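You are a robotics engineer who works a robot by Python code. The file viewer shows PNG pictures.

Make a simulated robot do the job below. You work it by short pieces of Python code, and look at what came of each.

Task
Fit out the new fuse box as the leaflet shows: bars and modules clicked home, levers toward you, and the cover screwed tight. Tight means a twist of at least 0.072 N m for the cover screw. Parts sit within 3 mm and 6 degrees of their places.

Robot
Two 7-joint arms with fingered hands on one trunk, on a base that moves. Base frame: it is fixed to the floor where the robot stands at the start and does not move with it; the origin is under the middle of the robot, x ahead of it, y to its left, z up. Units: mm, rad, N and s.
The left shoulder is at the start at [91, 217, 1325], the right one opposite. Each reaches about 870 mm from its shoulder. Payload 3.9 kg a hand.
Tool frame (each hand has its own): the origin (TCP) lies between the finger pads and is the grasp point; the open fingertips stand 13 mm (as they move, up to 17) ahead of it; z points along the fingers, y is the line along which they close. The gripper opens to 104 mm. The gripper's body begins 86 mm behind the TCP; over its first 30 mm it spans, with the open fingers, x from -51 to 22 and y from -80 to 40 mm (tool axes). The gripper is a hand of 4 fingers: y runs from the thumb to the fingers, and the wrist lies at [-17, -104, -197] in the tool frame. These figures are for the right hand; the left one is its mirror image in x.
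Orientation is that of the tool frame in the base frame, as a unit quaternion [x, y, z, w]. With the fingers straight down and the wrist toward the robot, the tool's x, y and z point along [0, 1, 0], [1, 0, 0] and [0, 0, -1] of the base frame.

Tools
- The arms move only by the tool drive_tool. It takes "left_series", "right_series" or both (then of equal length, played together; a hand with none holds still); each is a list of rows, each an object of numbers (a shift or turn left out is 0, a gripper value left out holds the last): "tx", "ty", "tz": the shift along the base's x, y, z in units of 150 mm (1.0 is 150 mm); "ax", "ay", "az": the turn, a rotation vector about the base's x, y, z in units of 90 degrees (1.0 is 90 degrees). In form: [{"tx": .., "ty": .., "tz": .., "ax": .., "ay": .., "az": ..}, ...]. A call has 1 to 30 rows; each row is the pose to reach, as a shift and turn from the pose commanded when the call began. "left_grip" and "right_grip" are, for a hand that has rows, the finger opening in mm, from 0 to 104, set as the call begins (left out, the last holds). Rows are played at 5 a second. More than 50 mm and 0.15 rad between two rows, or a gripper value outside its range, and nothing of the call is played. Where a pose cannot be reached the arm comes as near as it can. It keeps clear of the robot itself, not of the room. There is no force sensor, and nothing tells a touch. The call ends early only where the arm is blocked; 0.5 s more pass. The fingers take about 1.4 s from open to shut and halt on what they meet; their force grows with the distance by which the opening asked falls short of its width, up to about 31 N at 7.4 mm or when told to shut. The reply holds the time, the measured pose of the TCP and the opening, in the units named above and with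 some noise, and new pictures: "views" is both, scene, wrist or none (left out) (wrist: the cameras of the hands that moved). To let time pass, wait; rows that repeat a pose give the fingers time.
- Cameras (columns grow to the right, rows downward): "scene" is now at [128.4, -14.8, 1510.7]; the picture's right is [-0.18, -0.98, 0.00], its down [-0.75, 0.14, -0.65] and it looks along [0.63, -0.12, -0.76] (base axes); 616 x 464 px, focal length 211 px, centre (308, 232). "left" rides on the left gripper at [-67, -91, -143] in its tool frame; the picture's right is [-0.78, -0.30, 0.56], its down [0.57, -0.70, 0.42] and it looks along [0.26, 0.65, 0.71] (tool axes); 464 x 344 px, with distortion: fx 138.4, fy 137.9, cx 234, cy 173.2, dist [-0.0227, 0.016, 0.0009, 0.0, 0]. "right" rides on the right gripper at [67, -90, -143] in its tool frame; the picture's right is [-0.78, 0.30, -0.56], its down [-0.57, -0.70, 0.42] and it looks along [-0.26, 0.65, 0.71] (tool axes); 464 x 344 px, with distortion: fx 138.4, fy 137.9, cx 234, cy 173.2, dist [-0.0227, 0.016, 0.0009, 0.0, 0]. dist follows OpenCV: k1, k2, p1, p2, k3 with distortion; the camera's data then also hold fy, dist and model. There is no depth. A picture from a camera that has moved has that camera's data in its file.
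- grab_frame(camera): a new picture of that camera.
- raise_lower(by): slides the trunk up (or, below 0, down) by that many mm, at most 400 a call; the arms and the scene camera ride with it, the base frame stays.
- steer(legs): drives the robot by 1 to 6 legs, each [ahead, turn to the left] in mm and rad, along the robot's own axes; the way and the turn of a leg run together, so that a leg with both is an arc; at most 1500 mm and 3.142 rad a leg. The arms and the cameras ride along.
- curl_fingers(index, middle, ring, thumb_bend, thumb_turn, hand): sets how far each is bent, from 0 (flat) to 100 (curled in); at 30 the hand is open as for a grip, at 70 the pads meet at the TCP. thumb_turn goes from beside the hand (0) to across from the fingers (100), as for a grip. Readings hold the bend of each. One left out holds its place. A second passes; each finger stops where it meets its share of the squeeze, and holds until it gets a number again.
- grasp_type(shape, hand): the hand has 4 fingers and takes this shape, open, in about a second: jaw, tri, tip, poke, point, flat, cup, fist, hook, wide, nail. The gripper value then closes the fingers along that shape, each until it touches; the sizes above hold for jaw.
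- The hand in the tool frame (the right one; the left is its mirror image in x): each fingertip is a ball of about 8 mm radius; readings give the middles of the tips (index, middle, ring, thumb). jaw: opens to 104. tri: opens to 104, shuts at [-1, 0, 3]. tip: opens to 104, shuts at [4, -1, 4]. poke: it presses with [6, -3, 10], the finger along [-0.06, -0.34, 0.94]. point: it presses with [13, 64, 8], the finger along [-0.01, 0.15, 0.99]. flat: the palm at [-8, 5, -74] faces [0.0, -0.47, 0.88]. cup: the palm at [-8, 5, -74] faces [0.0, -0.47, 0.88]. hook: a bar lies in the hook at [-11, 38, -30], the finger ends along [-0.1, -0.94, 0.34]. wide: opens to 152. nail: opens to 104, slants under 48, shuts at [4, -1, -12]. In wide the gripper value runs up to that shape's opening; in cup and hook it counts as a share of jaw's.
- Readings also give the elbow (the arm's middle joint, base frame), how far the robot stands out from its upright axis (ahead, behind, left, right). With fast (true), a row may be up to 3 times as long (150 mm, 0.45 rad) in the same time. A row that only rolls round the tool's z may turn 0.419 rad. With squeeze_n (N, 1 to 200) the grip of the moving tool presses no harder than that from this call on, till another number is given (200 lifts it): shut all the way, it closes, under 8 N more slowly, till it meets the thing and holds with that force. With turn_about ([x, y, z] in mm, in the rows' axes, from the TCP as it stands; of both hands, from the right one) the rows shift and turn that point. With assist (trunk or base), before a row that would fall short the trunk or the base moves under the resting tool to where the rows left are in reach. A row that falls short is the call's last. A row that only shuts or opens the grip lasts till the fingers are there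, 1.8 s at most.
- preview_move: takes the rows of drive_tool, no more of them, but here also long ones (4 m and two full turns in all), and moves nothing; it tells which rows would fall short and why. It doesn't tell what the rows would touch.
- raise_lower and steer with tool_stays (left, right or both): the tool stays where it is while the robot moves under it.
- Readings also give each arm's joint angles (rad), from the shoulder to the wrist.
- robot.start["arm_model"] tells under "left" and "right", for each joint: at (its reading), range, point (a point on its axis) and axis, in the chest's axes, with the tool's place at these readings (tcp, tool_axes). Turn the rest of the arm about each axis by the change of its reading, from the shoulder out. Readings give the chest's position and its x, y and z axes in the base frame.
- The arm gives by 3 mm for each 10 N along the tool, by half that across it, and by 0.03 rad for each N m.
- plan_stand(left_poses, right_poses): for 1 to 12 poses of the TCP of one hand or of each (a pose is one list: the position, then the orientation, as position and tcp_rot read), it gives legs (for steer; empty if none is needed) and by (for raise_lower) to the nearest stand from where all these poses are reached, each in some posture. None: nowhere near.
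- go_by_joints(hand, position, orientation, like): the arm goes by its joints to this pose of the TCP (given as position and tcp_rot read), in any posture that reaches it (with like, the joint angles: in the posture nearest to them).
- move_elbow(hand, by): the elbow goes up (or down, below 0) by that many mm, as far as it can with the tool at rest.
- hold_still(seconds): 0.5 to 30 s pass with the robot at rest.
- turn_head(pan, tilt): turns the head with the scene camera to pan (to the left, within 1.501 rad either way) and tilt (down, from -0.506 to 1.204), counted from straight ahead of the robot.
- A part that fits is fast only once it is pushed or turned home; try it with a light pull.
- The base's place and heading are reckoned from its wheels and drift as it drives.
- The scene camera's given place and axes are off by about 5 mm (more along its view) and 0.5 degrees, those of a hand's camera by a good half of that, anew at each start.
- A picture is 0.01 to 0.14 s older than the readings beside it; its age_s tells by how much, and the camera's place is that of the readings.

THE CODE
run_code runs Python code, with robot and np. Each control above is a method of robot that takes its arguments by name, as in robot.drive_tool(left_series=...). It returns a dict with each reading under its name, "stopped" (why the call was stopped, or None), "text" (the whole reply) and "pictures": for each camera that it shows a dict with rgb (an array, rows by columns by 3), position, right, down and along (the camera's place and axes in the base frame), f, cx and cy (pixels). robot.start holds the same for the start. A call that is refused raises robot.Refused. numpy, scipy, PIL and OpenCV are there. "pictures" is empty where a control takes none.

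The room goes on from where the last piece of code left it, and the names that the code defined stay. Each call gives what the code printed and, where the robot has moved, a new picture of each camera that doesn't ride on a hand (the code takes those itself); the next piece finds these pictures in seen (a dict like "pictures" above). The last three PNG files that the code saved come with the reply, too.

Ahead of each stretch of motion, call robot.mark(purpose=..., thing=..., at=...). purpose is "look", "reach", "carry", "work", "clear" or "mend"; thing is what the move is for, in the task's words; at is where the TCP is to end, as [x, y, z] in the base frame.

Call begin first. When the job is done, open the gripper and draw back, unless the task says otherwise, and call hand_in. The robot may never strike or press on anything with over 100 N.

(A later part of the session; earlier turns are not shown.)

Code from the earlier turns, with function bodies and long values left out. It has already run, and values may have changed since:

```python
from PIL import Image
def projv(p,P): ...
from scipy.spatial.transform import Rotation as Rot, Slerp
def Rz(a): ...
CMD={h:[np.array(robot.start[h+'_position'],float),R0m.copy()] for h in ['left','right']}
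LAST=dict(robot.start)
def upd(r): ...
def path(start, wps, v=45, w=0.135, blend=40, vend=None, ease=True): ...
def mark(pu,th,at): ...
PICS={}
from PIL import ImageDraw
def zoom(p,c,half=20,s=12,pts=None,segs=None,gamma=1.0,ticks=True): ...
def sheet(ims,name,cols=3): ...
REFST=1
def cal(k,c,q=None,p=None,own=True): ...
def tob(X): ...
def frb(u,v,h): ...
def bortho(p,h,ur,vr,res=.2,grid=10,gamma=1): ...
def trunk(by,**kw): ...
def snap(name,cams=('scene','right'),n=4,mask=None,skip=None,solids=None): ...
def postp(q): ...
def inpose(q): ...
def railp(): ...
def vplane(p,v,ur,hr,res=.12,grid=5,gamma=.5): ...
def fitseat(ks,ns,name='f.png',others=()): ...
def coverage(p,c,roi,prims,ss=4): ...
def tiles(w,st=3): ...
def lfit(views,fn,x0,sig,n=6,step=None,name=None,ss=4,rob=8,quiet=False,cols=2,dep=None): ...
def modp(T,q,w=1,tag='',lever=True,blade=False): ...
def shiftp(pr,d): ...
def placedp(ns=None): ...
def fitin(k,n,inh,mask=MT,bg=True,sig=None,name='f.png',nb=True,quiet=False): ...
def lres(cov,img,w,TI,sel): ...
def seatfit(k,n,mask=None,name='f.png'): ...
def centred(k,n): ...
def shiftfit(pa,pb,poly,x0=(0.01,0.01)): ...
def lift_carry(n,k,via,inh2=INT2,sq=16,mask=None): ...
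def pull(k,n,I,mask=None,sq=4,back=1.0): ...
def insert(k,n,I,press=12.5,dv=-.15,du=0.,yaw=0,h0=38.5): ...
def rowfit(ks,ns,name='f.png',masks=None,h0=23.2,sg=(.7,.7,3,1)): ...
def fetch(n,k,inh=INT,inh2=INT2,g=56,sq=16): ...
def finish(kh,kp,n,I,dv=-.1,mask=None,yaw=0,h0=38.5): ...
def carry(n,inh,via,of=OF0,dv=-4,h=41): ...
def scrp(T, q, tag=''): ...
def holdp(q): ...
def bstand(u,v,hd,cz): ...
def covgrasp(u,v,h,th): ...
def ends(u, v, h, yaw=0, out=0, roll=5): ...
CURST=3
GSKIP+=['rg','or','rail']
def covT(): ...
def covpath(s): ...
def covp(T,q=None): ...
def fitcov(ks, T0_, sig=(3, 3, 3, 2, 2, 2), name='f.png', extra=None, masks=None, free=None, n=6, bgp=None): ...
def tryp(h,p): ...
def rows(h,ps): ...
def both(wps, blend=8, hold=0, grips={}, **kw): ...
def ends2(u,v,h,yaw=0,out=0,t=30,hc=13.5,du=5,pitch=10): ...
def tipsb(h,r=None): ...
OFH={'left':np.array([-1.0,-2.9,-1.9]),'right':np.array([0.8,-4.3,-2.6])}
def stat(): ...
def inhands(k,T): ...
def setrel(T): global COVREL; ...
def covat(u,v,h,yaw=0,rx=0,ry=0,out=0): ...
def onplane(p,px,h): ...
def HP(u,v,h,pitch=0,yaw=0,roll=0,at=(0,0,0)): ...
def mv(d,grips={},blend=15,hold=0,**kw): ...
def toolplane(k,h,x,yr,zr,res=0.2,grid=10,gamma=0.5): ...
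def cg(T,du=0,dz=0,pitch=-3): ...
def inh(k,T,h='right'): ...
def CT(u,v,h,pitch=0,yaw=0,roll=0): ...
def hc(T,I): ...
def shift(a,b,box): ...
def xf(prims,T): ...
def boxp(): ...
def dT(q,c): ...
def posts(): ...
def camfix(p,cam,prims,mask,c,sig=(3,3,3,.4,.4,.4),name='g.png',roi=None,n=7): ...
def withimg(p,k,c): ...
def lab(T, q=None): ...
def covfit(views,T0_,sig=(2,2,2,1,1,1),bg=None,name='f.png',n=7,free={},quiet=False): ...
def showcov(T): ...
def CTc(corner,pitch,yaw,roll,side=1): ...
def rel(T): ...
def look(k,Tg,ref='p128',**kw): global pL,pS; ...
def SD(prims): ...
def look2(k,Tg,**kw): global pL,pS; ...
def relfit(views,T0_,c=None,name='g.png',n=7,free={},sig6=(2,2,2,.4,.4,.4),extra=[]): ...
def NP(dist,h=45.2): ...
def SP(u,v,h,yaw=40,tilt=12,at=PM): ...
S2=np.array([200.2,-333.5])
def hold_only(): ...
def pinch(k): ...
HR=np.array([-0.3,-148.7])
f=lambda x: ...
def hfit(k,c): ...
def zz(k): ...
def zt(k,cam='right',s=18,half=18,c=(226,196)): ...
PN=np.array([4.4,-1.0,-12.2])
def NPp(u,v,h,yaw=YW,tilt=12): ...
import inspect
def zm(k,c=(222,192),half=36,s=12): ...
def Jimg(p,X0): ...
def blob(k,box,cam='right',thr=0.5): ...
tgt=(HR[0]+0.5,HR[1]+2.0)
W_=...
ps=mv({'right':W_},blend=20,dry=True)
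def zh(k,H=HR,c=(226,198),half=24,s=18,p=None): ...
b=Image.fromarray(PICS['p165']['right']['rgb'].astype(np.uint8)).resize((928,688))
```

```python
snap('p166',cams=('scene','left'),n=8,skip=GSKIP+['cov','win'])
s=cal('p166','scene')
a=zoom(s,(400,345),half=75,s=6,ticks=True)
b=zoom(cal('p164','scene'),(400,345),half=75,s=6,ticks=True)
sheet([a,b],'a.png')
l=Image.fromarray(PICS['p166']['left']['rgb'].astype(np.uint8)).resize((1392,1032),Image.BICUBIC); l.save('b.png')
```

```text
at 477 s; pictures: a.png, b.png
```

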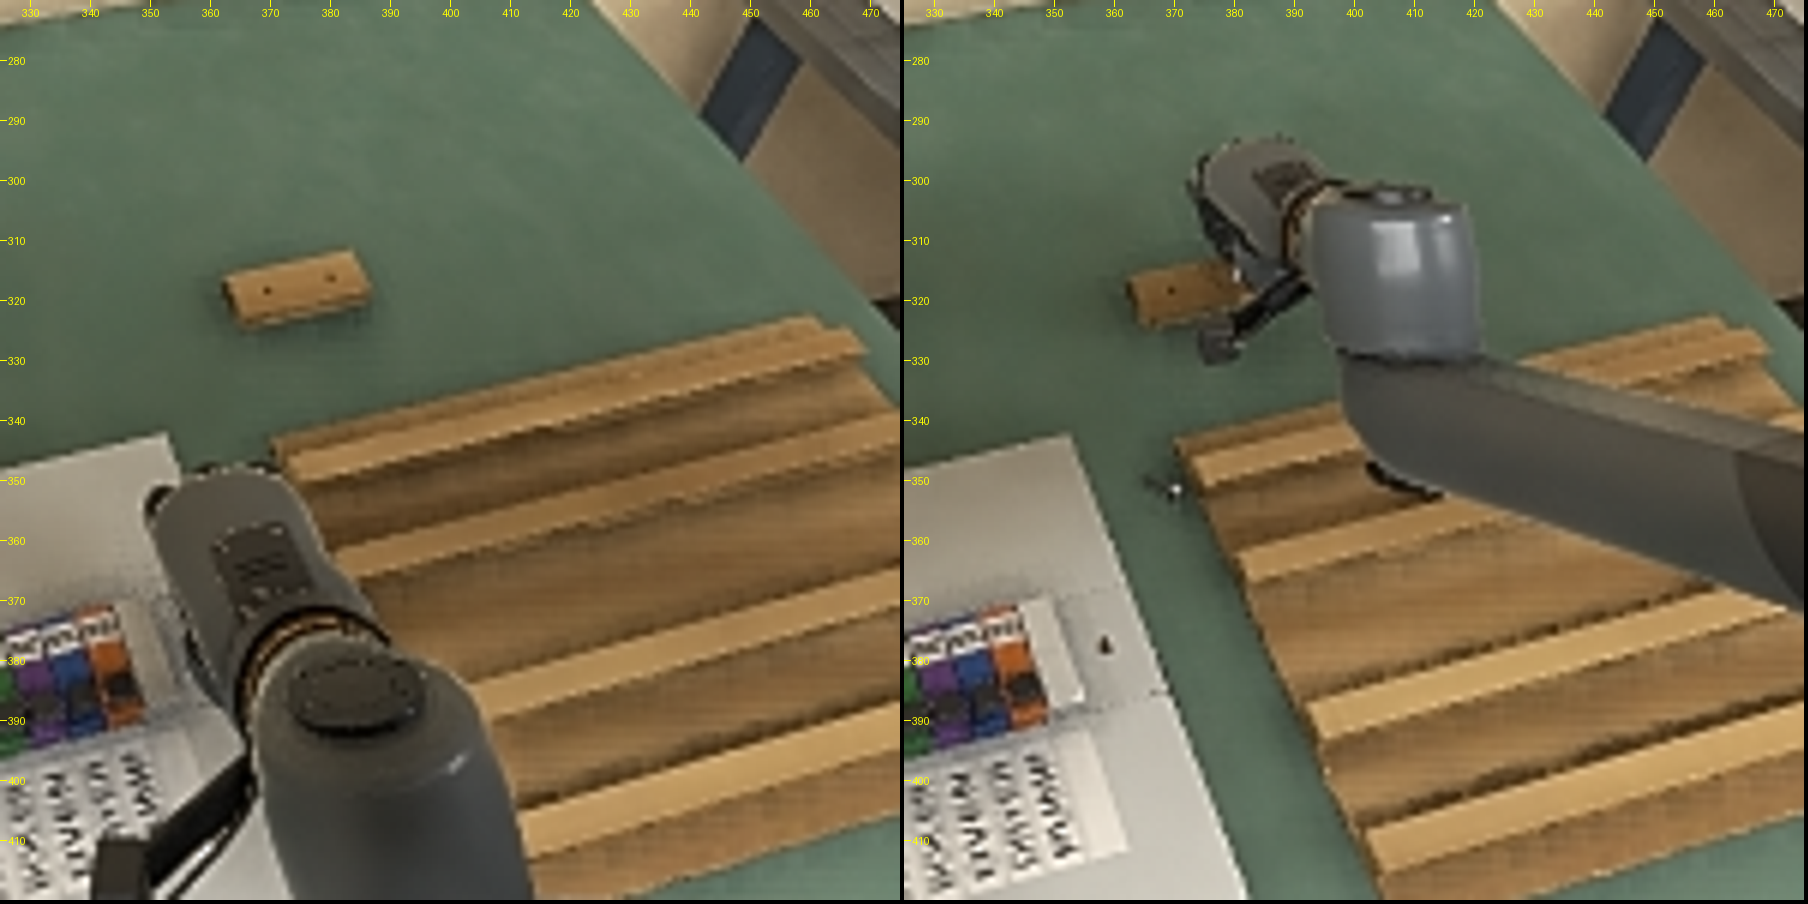

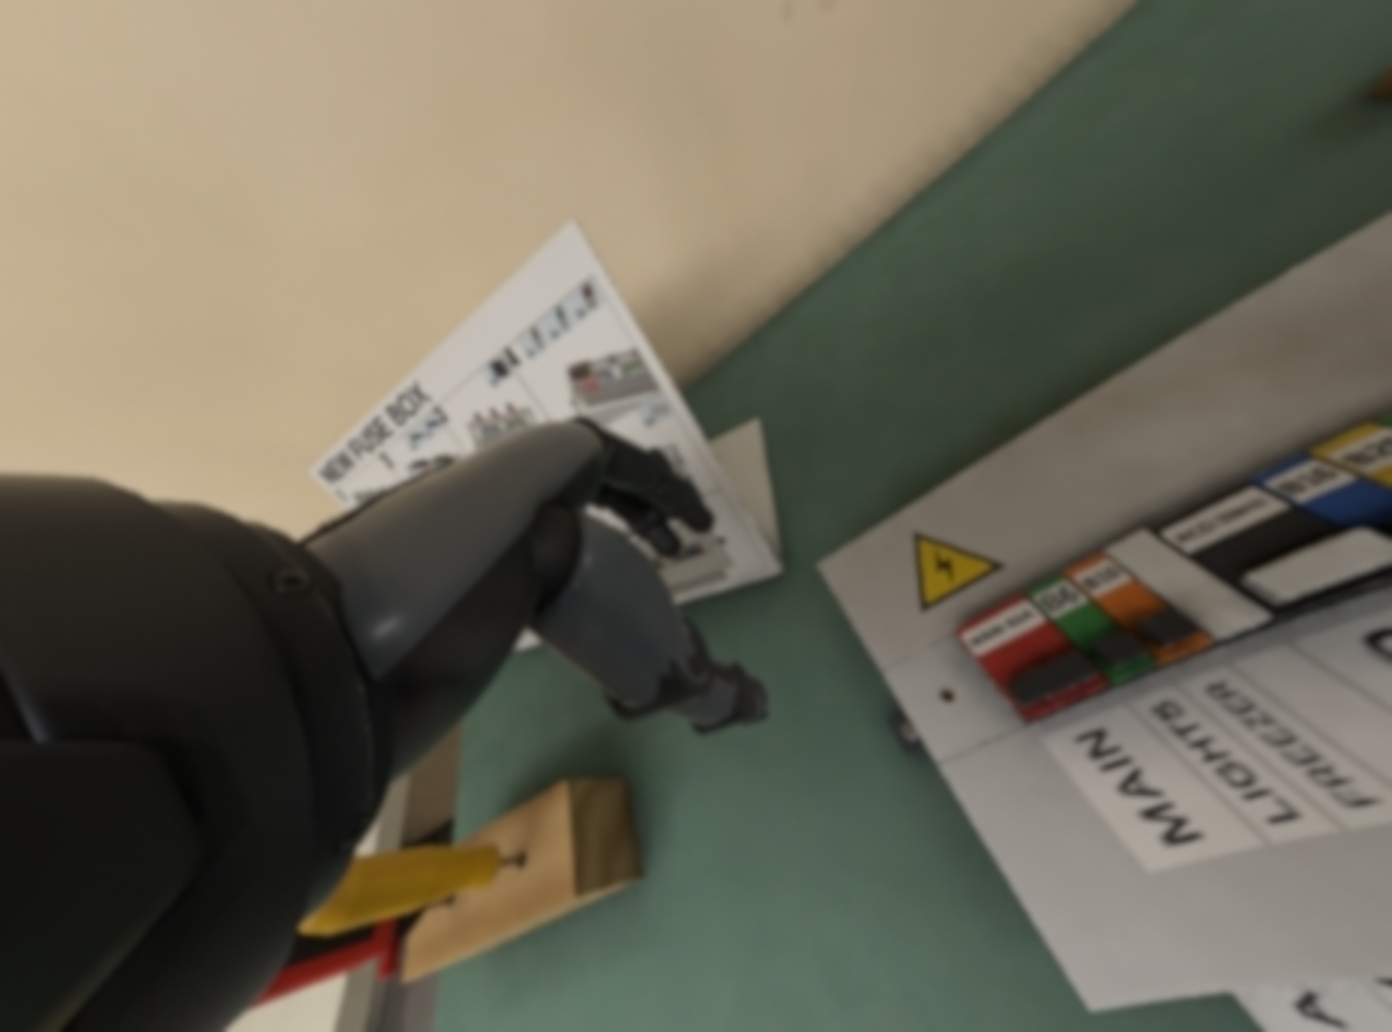

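```python
p=cal('p165','right')
def gam(p,lo=8,hi=170,g=0.75):
    q=dict(p); q['rgb']=(255*np.clip((p['rgb'].astype(float)-lo)/(hi-lo),0,1)**g).astype(np.uint8); return q
a=zoom(gam(p),(265,270),half=75,s=6,ticks=True)
b=zoom(gam(p),(215,130),half=75,s=6,ticks=True)
sheet([a,b],'a.png')
s=cal('p166','scene')
zoom(s,(420,360),half=130,s=5,ticks=True).save('b.png')
```

```text
at 477 s; pictures: a.png, b.png
```

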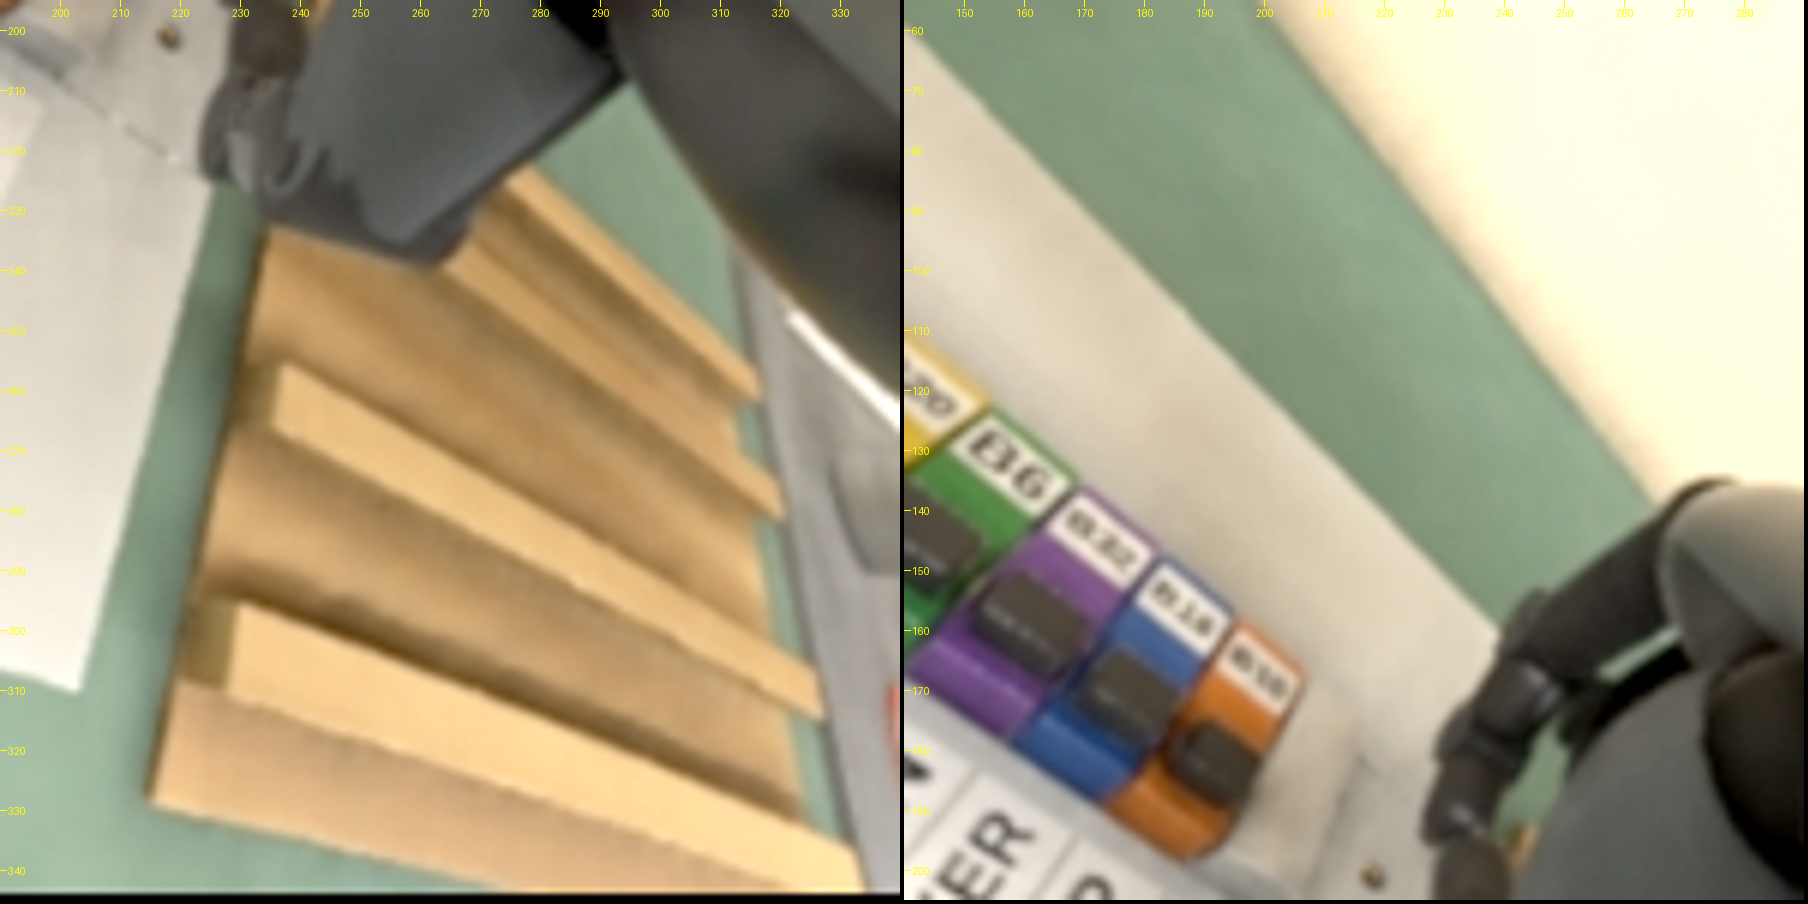

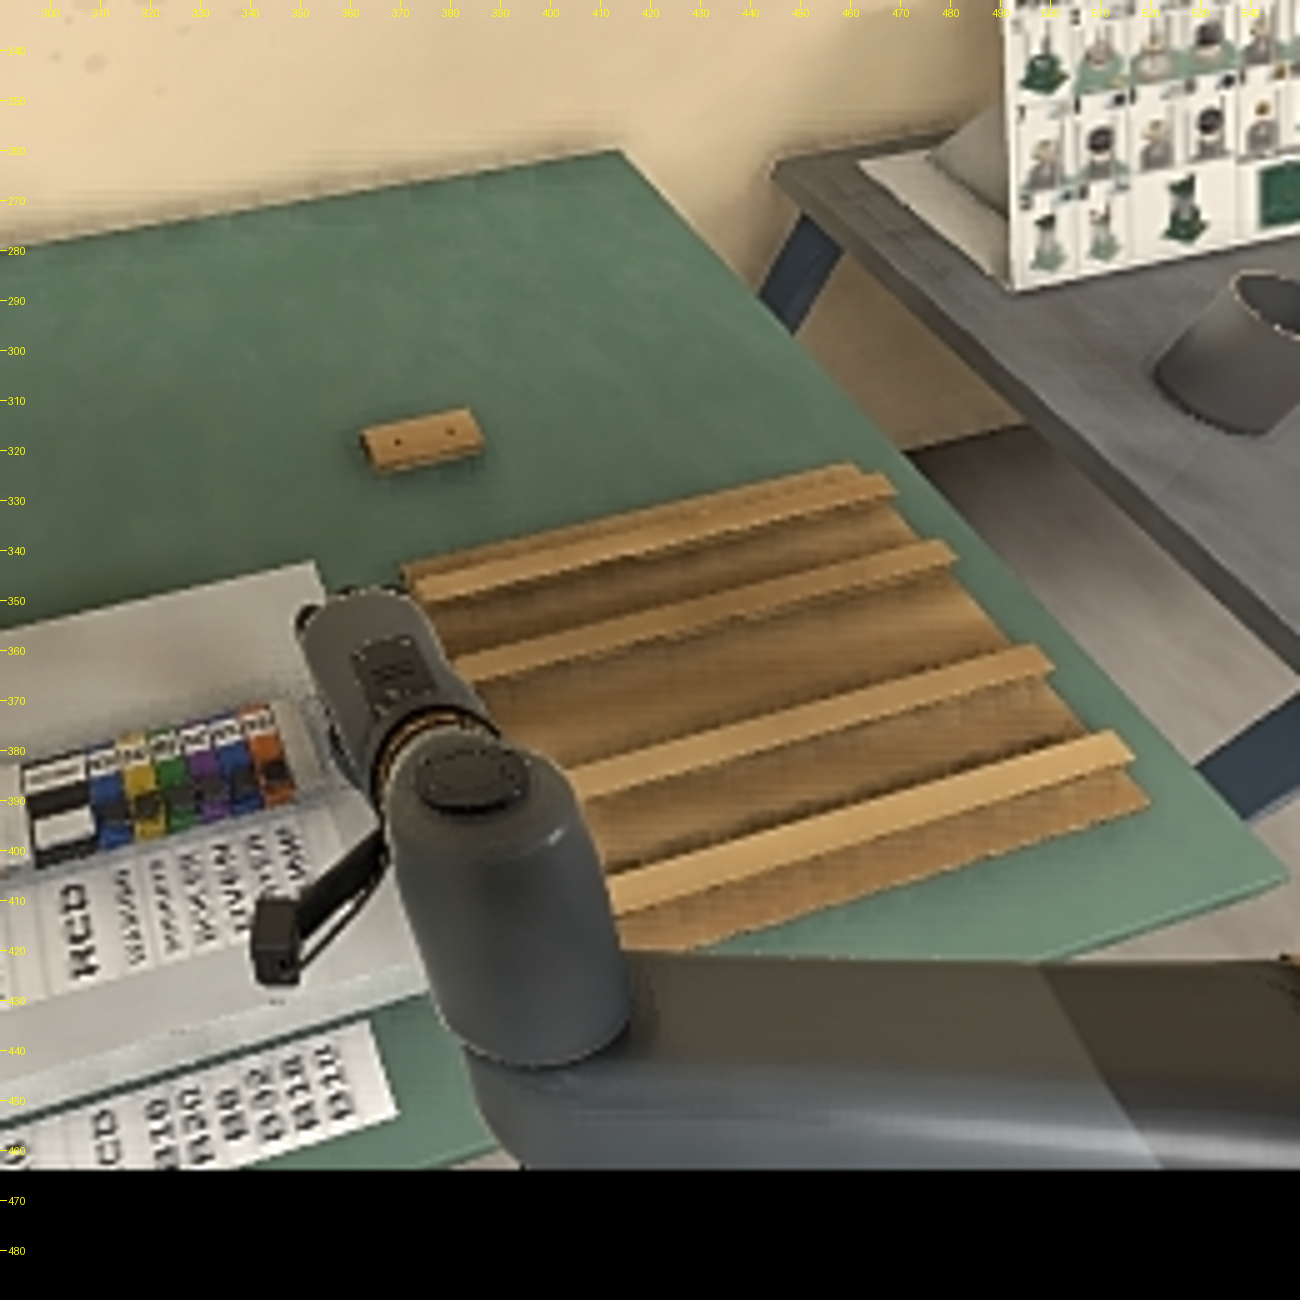

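```python
mark('mend','dropped cover screws',NPp(165,-275,95)[0])
mv({'right':[(NPp(15,-165,120),20),(NPp(120,-255,120,yaw=25),40),(NPp(165,-280,95,yaw=19),30)]},grips={'right':14},blend=20)
snap('p167',cams=('scene','right'),n=6,skip=GSKIP+['cov','win'])
a=zoom(cal('p167','scene'),(375,365),half=70,s=6,ticks=True)
b=Image.fromarray(gam(cal('p167','right'))['rgb']).resize((1044,774),Image.BICUBIC)
sheet([a,b],'a.png')
```

```text
right t 479.2 pos [ 743.6 -374.5  924.1] err [-0.84 -4.02 -1.98] roterr [-0.12  0.13  0.67] grip 12.3 q [0.237, 1.136, -0.951, 1.785, 0.033, -1.014, 1.487] elb [376.1, -528.3, 1252.3]
right dev [-0.2  0.2  0.4] tips [[180.4, -281.0, 96.0], [156.6, -286.5, 131.3], [146.7, -301.2, 142.3], [149.3, -278.6, 95.7]]
at 479 s; pictures: scene
```

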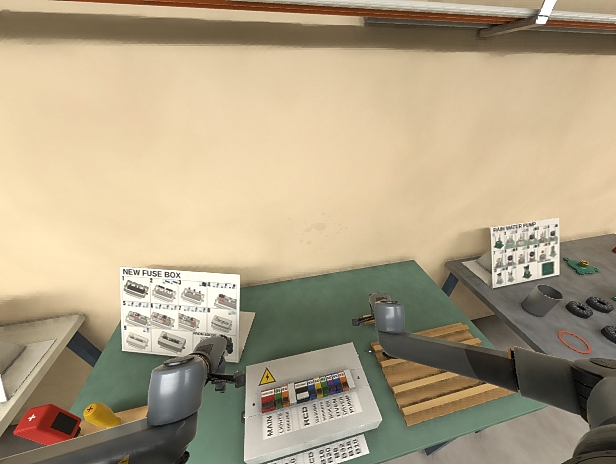

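View a.png

```text
The path a.png is not an absolute path, it should start with `/`. Maybe you meant /a.png?
```

```python
a=zoom(cal('p167','scene'),(375,365),half=70,s=6,ticks=True)
b=Image.fromarray(gam(cal('p167','right'))['rgb']).resize((1044,774),Image.BICUBIC)
W=Image.new('RGB',(a.width+b.width,840)); W.paste(a,(0,0)); W.paste(b,(a.width,0)); W.save('c.png')
```

```text
at 479 s; pictures: c.png
```

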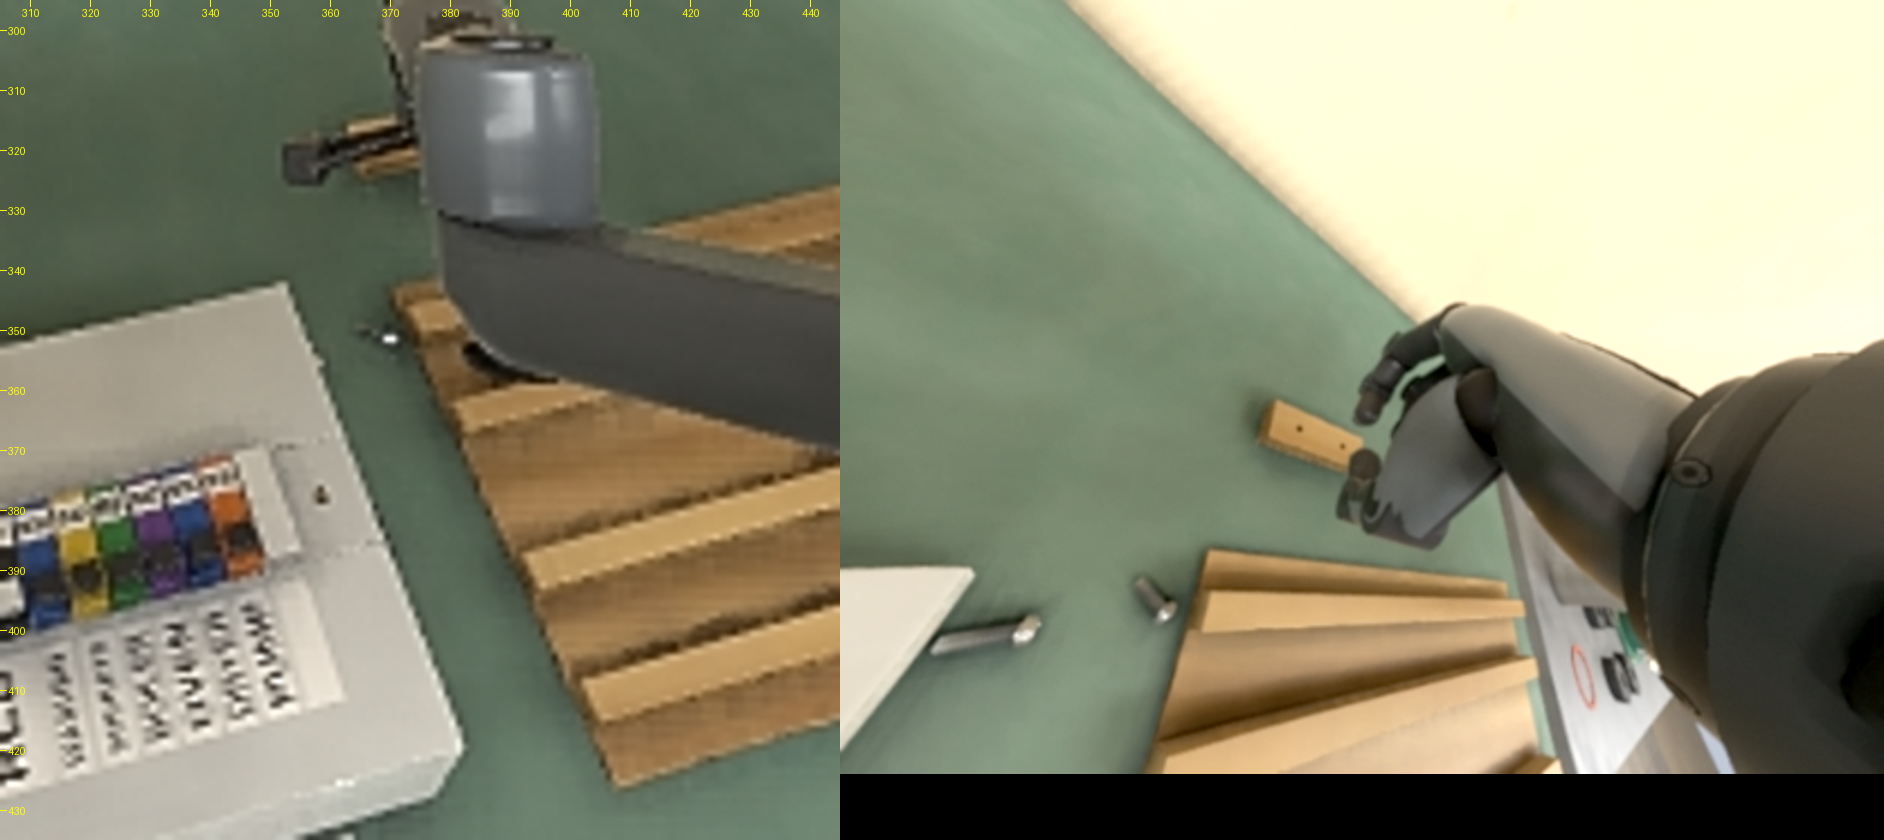

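```python
p=cal('p167','right')
zoom(gam(p),(100,275),half=70,s=12,ticks=True).crop((0,360,1680,1320)).save('a.png')
zoom(gam(p),(100,275),half=70,s=12,ticks=True).crop((0,0,1680,40)).save('b.png')
```

```text
at 479 s; pictures: a.png, b.png
```

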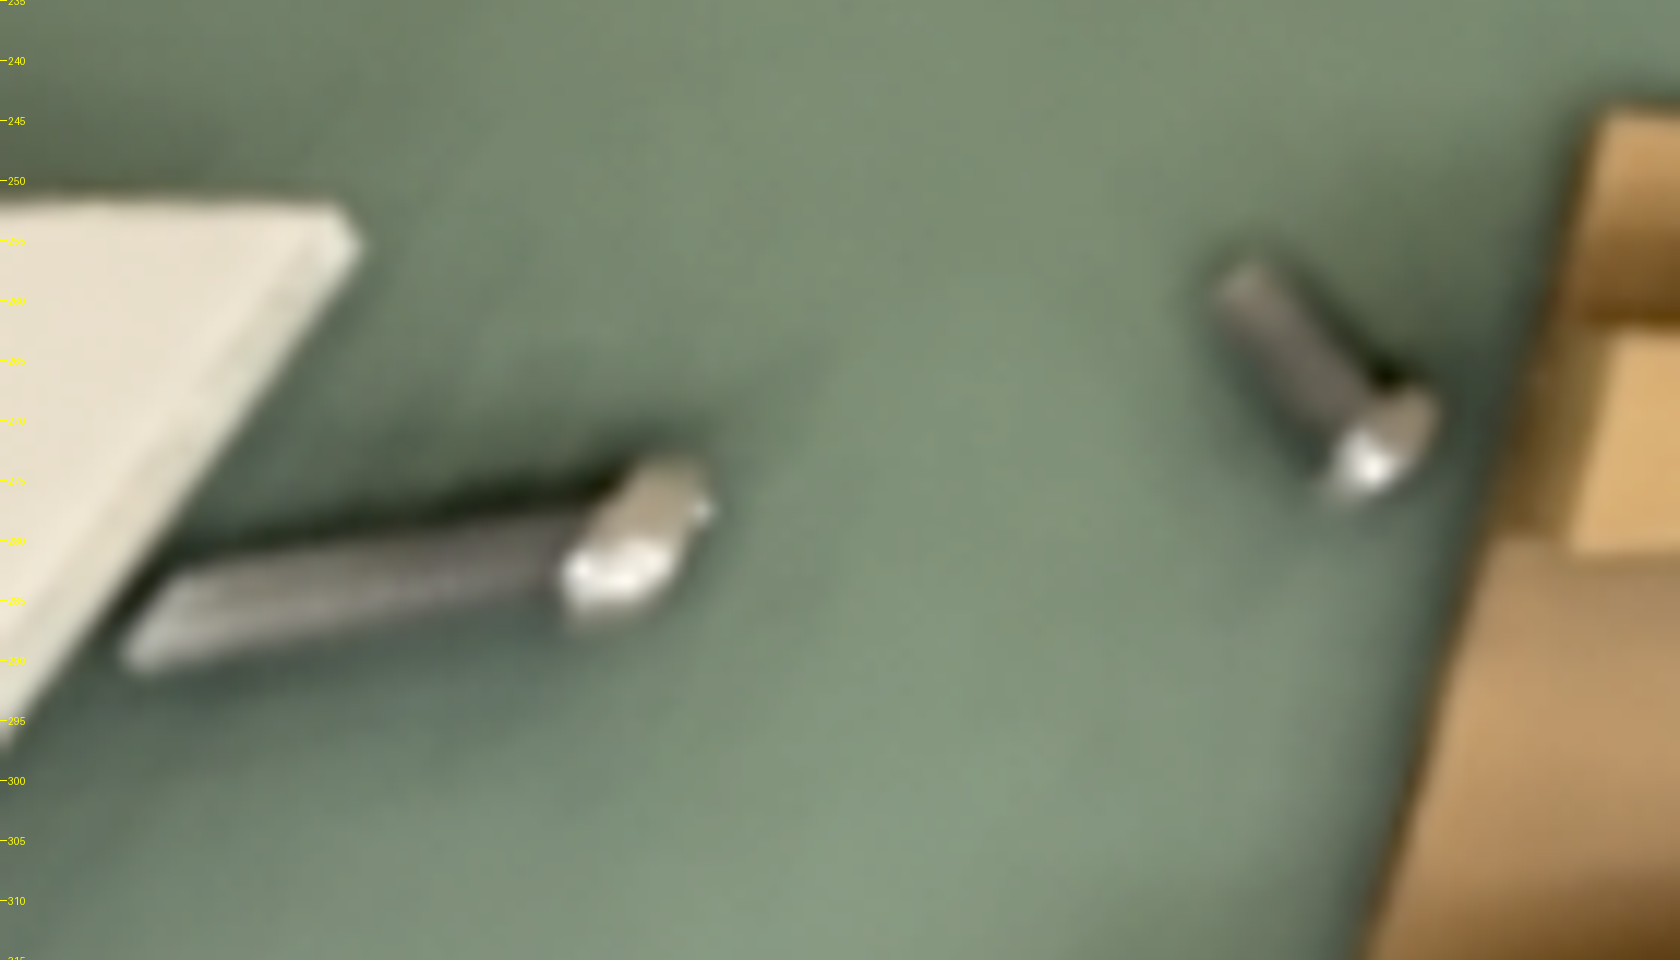

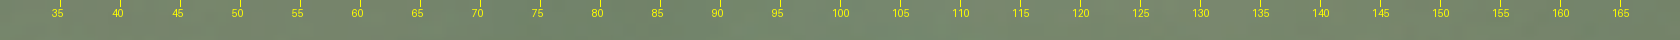

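```python
bortho(gam(p),3.2,(50,130),(-265,-155),res=0.08).save('a.png')
print(tob(p['position']).round(1))
```

```text
[  94.1 -173.8  199.7]
at 479 s; pictures: a.png
```

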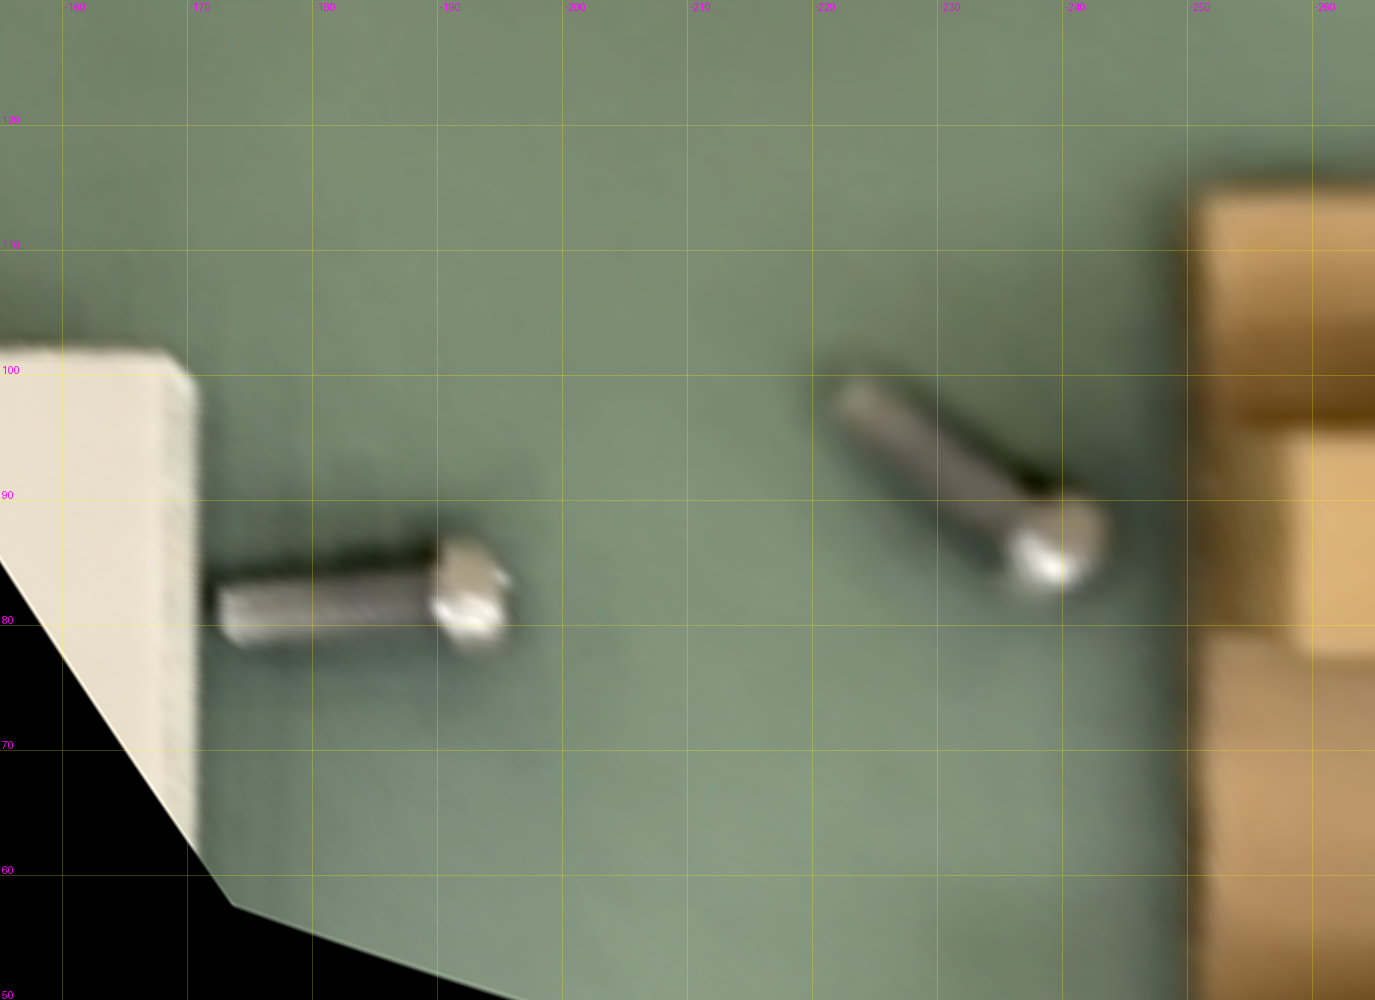

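```python
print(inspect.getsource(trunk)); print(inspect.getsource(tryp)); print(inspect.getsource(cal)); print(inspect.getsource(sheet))
im=np.array(bortho(p,3.2,(72,92),(-200,-168),res=0.05,grid=0)).astype(float)
us=92-0.05*(np.arange(im.shape[0])+.5); vs=-168-0.05*(np.arange(im.shape[1])+.5)
ch=im[...,1]-0.5*(im[...,0]+im[...,2]); rel=ch/im.mean(2)
import matplotlib; matplotlib.use('Agg'); import matplotlib.pyplot as plt
```

```text
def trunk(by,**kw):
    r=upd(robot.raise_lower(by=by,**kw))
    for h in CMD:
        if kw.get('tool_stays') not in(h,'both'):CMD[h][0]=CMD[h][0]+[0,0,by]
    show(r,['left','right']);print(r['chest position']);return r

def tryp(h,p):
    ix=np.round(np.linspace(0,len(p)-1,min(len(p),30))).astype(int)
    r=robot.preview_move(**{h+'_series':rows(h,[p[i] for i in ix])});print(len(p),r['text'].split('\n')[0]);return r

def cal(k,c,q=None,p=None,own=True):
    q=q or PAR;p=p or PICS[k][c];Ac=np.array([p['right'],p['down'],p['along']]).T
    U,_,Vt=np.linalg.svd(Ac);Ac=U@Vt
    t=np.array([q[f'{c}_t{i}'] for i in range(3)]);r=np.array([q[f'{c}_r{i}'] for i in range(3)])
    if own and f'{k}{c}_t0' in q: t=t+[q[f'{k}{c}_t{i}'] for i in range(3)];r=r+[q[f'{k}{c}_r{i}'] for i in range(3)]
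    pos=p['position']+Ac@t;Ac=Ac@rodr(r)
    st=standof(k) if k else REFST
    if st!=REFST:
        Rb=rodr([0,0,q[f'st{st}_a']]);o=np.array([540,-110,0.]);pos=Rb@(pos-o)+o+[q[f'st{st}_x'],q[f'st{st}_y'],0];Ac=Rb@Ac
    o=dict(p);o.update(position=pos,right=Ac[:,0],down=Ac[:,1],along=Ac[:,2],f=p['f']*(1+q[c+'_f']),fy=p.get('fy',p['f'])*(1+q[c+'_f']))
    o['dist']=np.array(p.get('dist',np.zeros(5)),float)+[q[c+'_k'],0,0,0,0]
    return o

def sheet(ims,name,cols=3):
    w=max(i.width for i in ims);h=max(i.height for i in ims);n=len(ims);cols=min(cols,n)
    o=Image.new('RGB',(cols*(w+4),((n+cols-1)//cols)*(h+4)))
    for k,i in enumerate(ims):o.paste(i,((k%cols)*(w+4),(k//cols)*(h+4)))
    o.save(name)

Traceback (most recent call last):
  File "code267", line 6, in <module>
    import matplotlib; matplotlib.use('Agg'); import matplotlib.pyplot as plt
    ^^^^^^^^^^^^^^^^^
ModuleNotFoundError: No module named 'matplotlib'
at 479 s; pictures: none, as the robot has not moved
```

```python
a=bortho(gam(p,20,150,0.9),3.2,(72,92),(-200,-168),res=0.025,grid=2)
ch=np.array(bortho(p,3.2,(72,92),(-200,-168),res=0.025,grid=0)).astype(float)
rel=(ch[...,1]-0.5*(ch[...,0]+ch[...,2]))/ch.mean(2)
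b=Image.fromarray((255*np.clip(rel/0.3,0,1)).astype(np.uint8)).convert('RGB')
sheet([a,b],'a.png',cols=1)
print(Jimg(p,frb(82,-185,3)).round(2))
```

```text
[[ 1.02 -1.66]
 [-1.9   0.18]
 [ 0.04  0.09]]
at 479 s; pictures: a.png
```

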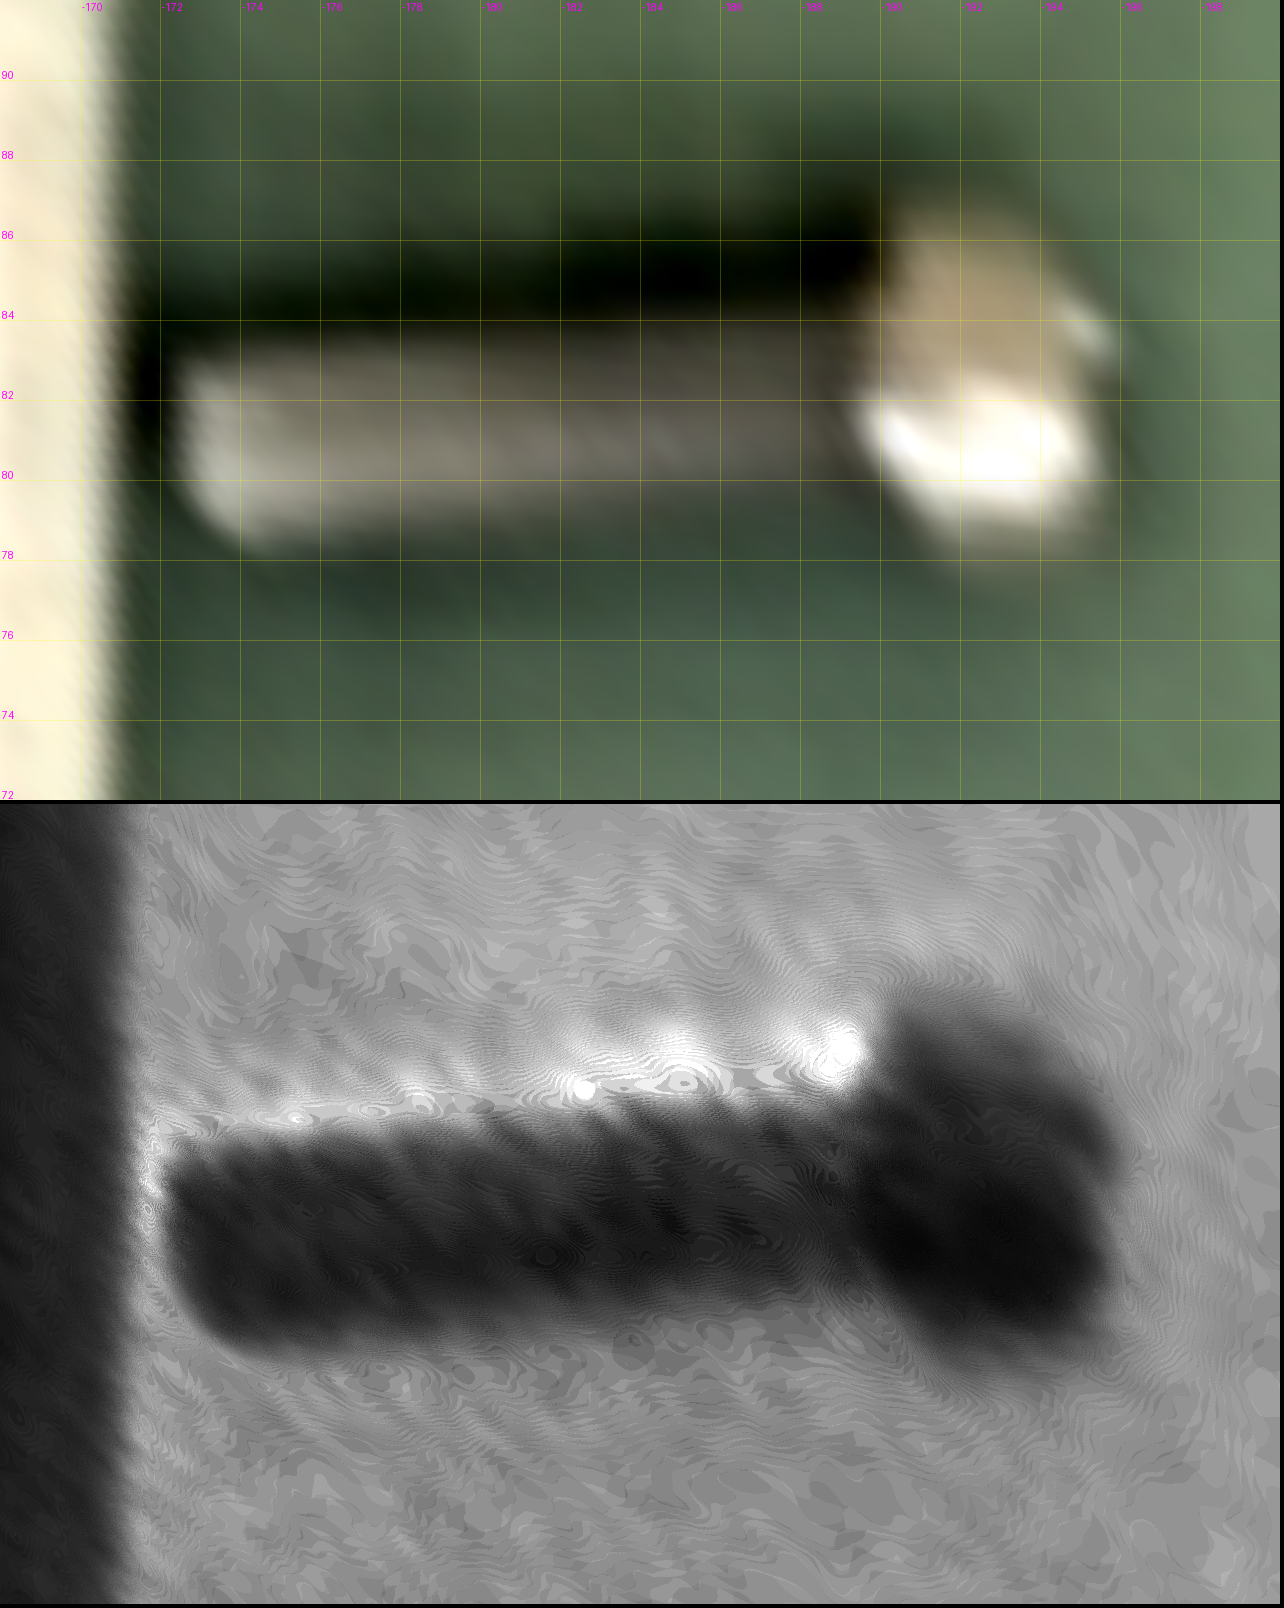

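```python
PNL=np.array([-4.0,-1.5,-12.7])
def LN(u,v,h,yaw=-27,roll=0,pitch=0): return HP(u,v,h,pitch,yaw,roll,at=PNL)
T1=np.array([98.5,-222.5]); H1=np.array([86.7,-239.5]); d1=(H1-T1)/np.linalg.norm(H1-T1)
G1=T1+5.0*d1; print(G1, np.degrees(np.arctan2(d1[1],d1[0])))
mark('mend','first dropped cover screw',LN(*G1,32)[0])
upd(robot.grasp_type(shape='nail',hand='left'))
upd(robot.grasp_type(shape='tri',hand='right'))
trunk(-50,tool_stays='right')
print(LAST['right_fingertips'],LAST['left_fingertips'],LAST['right_bend'])
WL=[(LN(60,120,150,yaw=-5),40),(LN(92,-170,140,yaw=-25),45),(LN(G1[0],G1[1]-2,105),30),(LN(G1[0],G1[1]-2,60),20)]
WR=[(HP(200,-310,130,roll=45),40)]
ps=mv({'left':WL,'right':WR},dry=True)
```

```text
[  95.65 -226.61] -124.76519723657677
left t 482.6 pos [582.3 102.1 969.5] err [ 1.74 -2.66 -2.09] roterr [ 0.09 -0.08  0.23] grip 98.7 q [0.71, 1.162, -1.449, 2.351, 0.157, -1.243, 1.634] elb [317.6, 405.5, 1251.9]
right t 482.6 pos [ 743.7 -374.2  924.5] err [-0.74 -3.72 -1.58] roterr [-0.04  0.04  0.68] grip 103.2 q [0.253, 1.246, -0.913, 1.93, 0.129, -1.079, 1.461] elb [378.0, -541.2, 1230.8]
[167.5, -80.7, 1335.4]
[[12.3, 56.6, 3.2], [-10.7, 60.1, 4.2], [-30.0, -7.1, -54.2], [0.5, -59.3, 1.2]] [[-11.6, 56.9, 3.0], [11.5, -3.2, -45.7], [29.7, -7.3, -53.4], [-0.1, -59.9, 0.4]] [31.0, 30.0, 95.0, 30.0, 98.0]
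14 left hand would fall short: row 10, 11, 12, 13, 14 (row 10: the arm would meet the other arm; short by 19.0 mm and 0.017 rad; the last pose is in reach with the trunk moved by -300.0 mm; with assist the robot looks for a place from which the rows are in reach)
9 every row is in reach
at 483 s; pictures: scene
```

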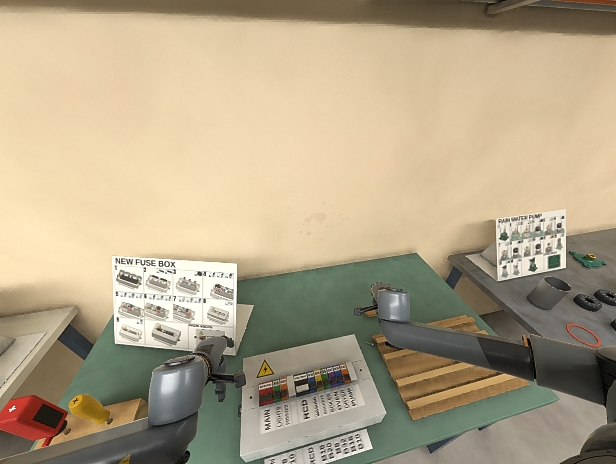

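```python
def prev2(d,blend=15):
    ps={h:list(path(CMD[h],[(w[0][0]-OFH[h],w[0][1],w[1]) for w in d[h]],blend=blend)) for h in d}
    n=max(len(p) for p in ps.values()); ps={h:p+[p[-1]]*(n-len(p)) for h,p in ps.items()}
    ix=np.round(np.linspace(0,n-1,min(n,30))).astype(int)
    r=robot.preview_move(**{h+'_series':rows(h,[p[i] for i in ix]) for h,p in ps.items()}); print(n,r['text'][:600])
prev2({'left':WL+[(LN(*G1,10),20)],'right':WR})
```

```text
17 left hand would fall short: row 14, 15, 16, 17 (row 14: the arm would meet the robot's body; short by 16.0 mm and 0.0 rad; the last pose is in reach with the trunk moved by -350.0 mm; with assist the robot looks for a place from which the rows are in reach)
left fingertips at the last pose, as now bent (base frame): [[722.0, -351.0, 834.0], [673.0, -308.0, 883.0], [675.0, -289.0, 891.0], [615.0, -299.0, 836.0]]
right fingertips at the last pose, as now bent (base frame): [[836.0, -376.0, 977.0], [841.0, -391.0, 960.0], [781.0, -453.0, 987.0], [721.0, -399.0, 969.0]]
at 483 s; pictures: scene
```

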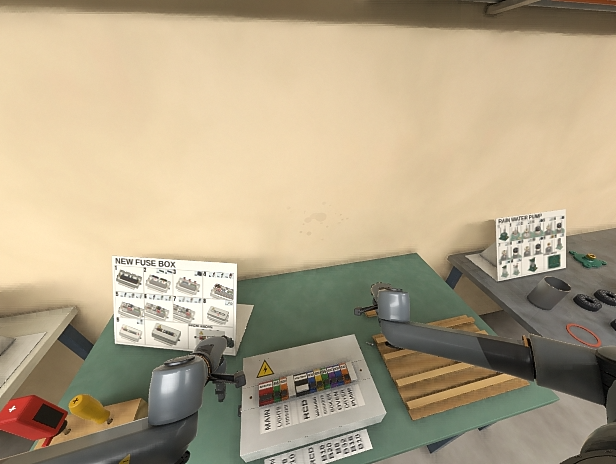

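```python
def pq(P): return list(np.round(P[0],1))+list(np.round(Rot.from_matrix(P[1]).as_quat(),4))
LP=[LN(*G1,10),LN(*G1,100),LN(175,-170,65,yaw=0,roll=-45),LN(150,-200,10,yaw=10)]
RP=[HP(175,-190,85,roll=45),HP(0,148,90,yaw=20),HP(0,-148,90,yaw=40),HP(82,-194,0,yaw=-10)]
r=robot.plan_stand(left_poses=[list(map(float,pq(x))) for x in LP],right_poses=[list(map(float,pq(x))) for x in RP]); print(r['text'][:600])
r=robot.plan_stand(left_poses=[list(map(float,pq(x))) for x in LP[:2]]); print(r['text'][:600])
print(CURST,REFST)
```

```text
legs: [[0.0, -1.107], [167.7, 0.0], [0.0, 0.845]]
by: 0.0
legs: [[0.0, -1.107], [167.7, 0.0], [0.0, 1.107]]
by: 0.0
3 3
at 483 s; pictures: scene
```

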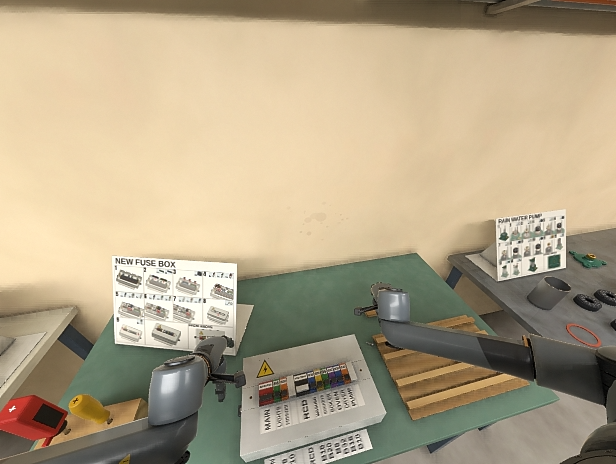

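```python
BC=np.array(LAST['chest position'],float); BC[2]=0
def rotp(P,a):
    R_=Rz(-np.degrees(a)); return (R_@(P[0]-BC)+BC,R_@P[1])
for a in (-0.18,-0.25,-0.32):
    wl=[(rotp(w[0],a),w[1]) for w in WL[1:]+[(LN(*G1,10),20),(LN(*G1,100),30),(LN(175,-170,65,yaw=0,roll=-45),30),(LN(150,-200,10,yaw=10),30)]]
    wr=[(rotp(HP(200,-310,130,roll=45),a),40)]
    print(a); prev2({'left':wl,'right':wr})
```

```text
-0.18
31 left hand would fall short: row 30 (row 30: the arm would meet the robot's body; short by 7.0 mm and 0.087 rad; the last pose is in reach with the trunk moved by -150.0 mm; with assist the robot looks for a place from which the rows are in reach)
left fingertips at the last pose, as now bent (base frame): [[805.0, -168.0, 834.0], [740.0, -175.0, 883.0], [728.0, -160.0, 891.0], [694.0, -211.0, 836.0]]
right fingertips at the last pose, as now bent (base frame): [[878.0, -251.0, 977.0], [886.0, -265.0, 960.0], [838.0, -337.0, 987.0], [769.0, -295.0, 969.0]]
-0.25
30 every row is in reach
left fingertips at the last pose, as now bent (base frame): [[810.0, -124.0, 834.0], [745.0, -135.0, 883.0], [732.0, -121.0, 891.0], [702.0, -174.0, 836.0]]
right fingertips at the last pose, as now bent (base frame): [[889.0, -201.0, 977.0], [897.0, -215.0, 960.0], [854.0, -289.0, 987.0], [783.0, -252.0, 969.0]]
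-0.32
29 every row is in reach
left fingertips at the last pose, as now bent (base frame): [[811.0, -79.0, 834.0], [748.0, -95.0, 883.0], [734.0, -81.0, 891.0], [707.0, -136.0, 836.0]]
right fingertips at the last pose, as now bent (base frame): [[895.0, -150.0, 977.0], [905.0, -163.0, 960.0], [867.0, -241.0, 987.0], [794.0, -209.0, 969.0]]
at 483 s; pictures: scene
```

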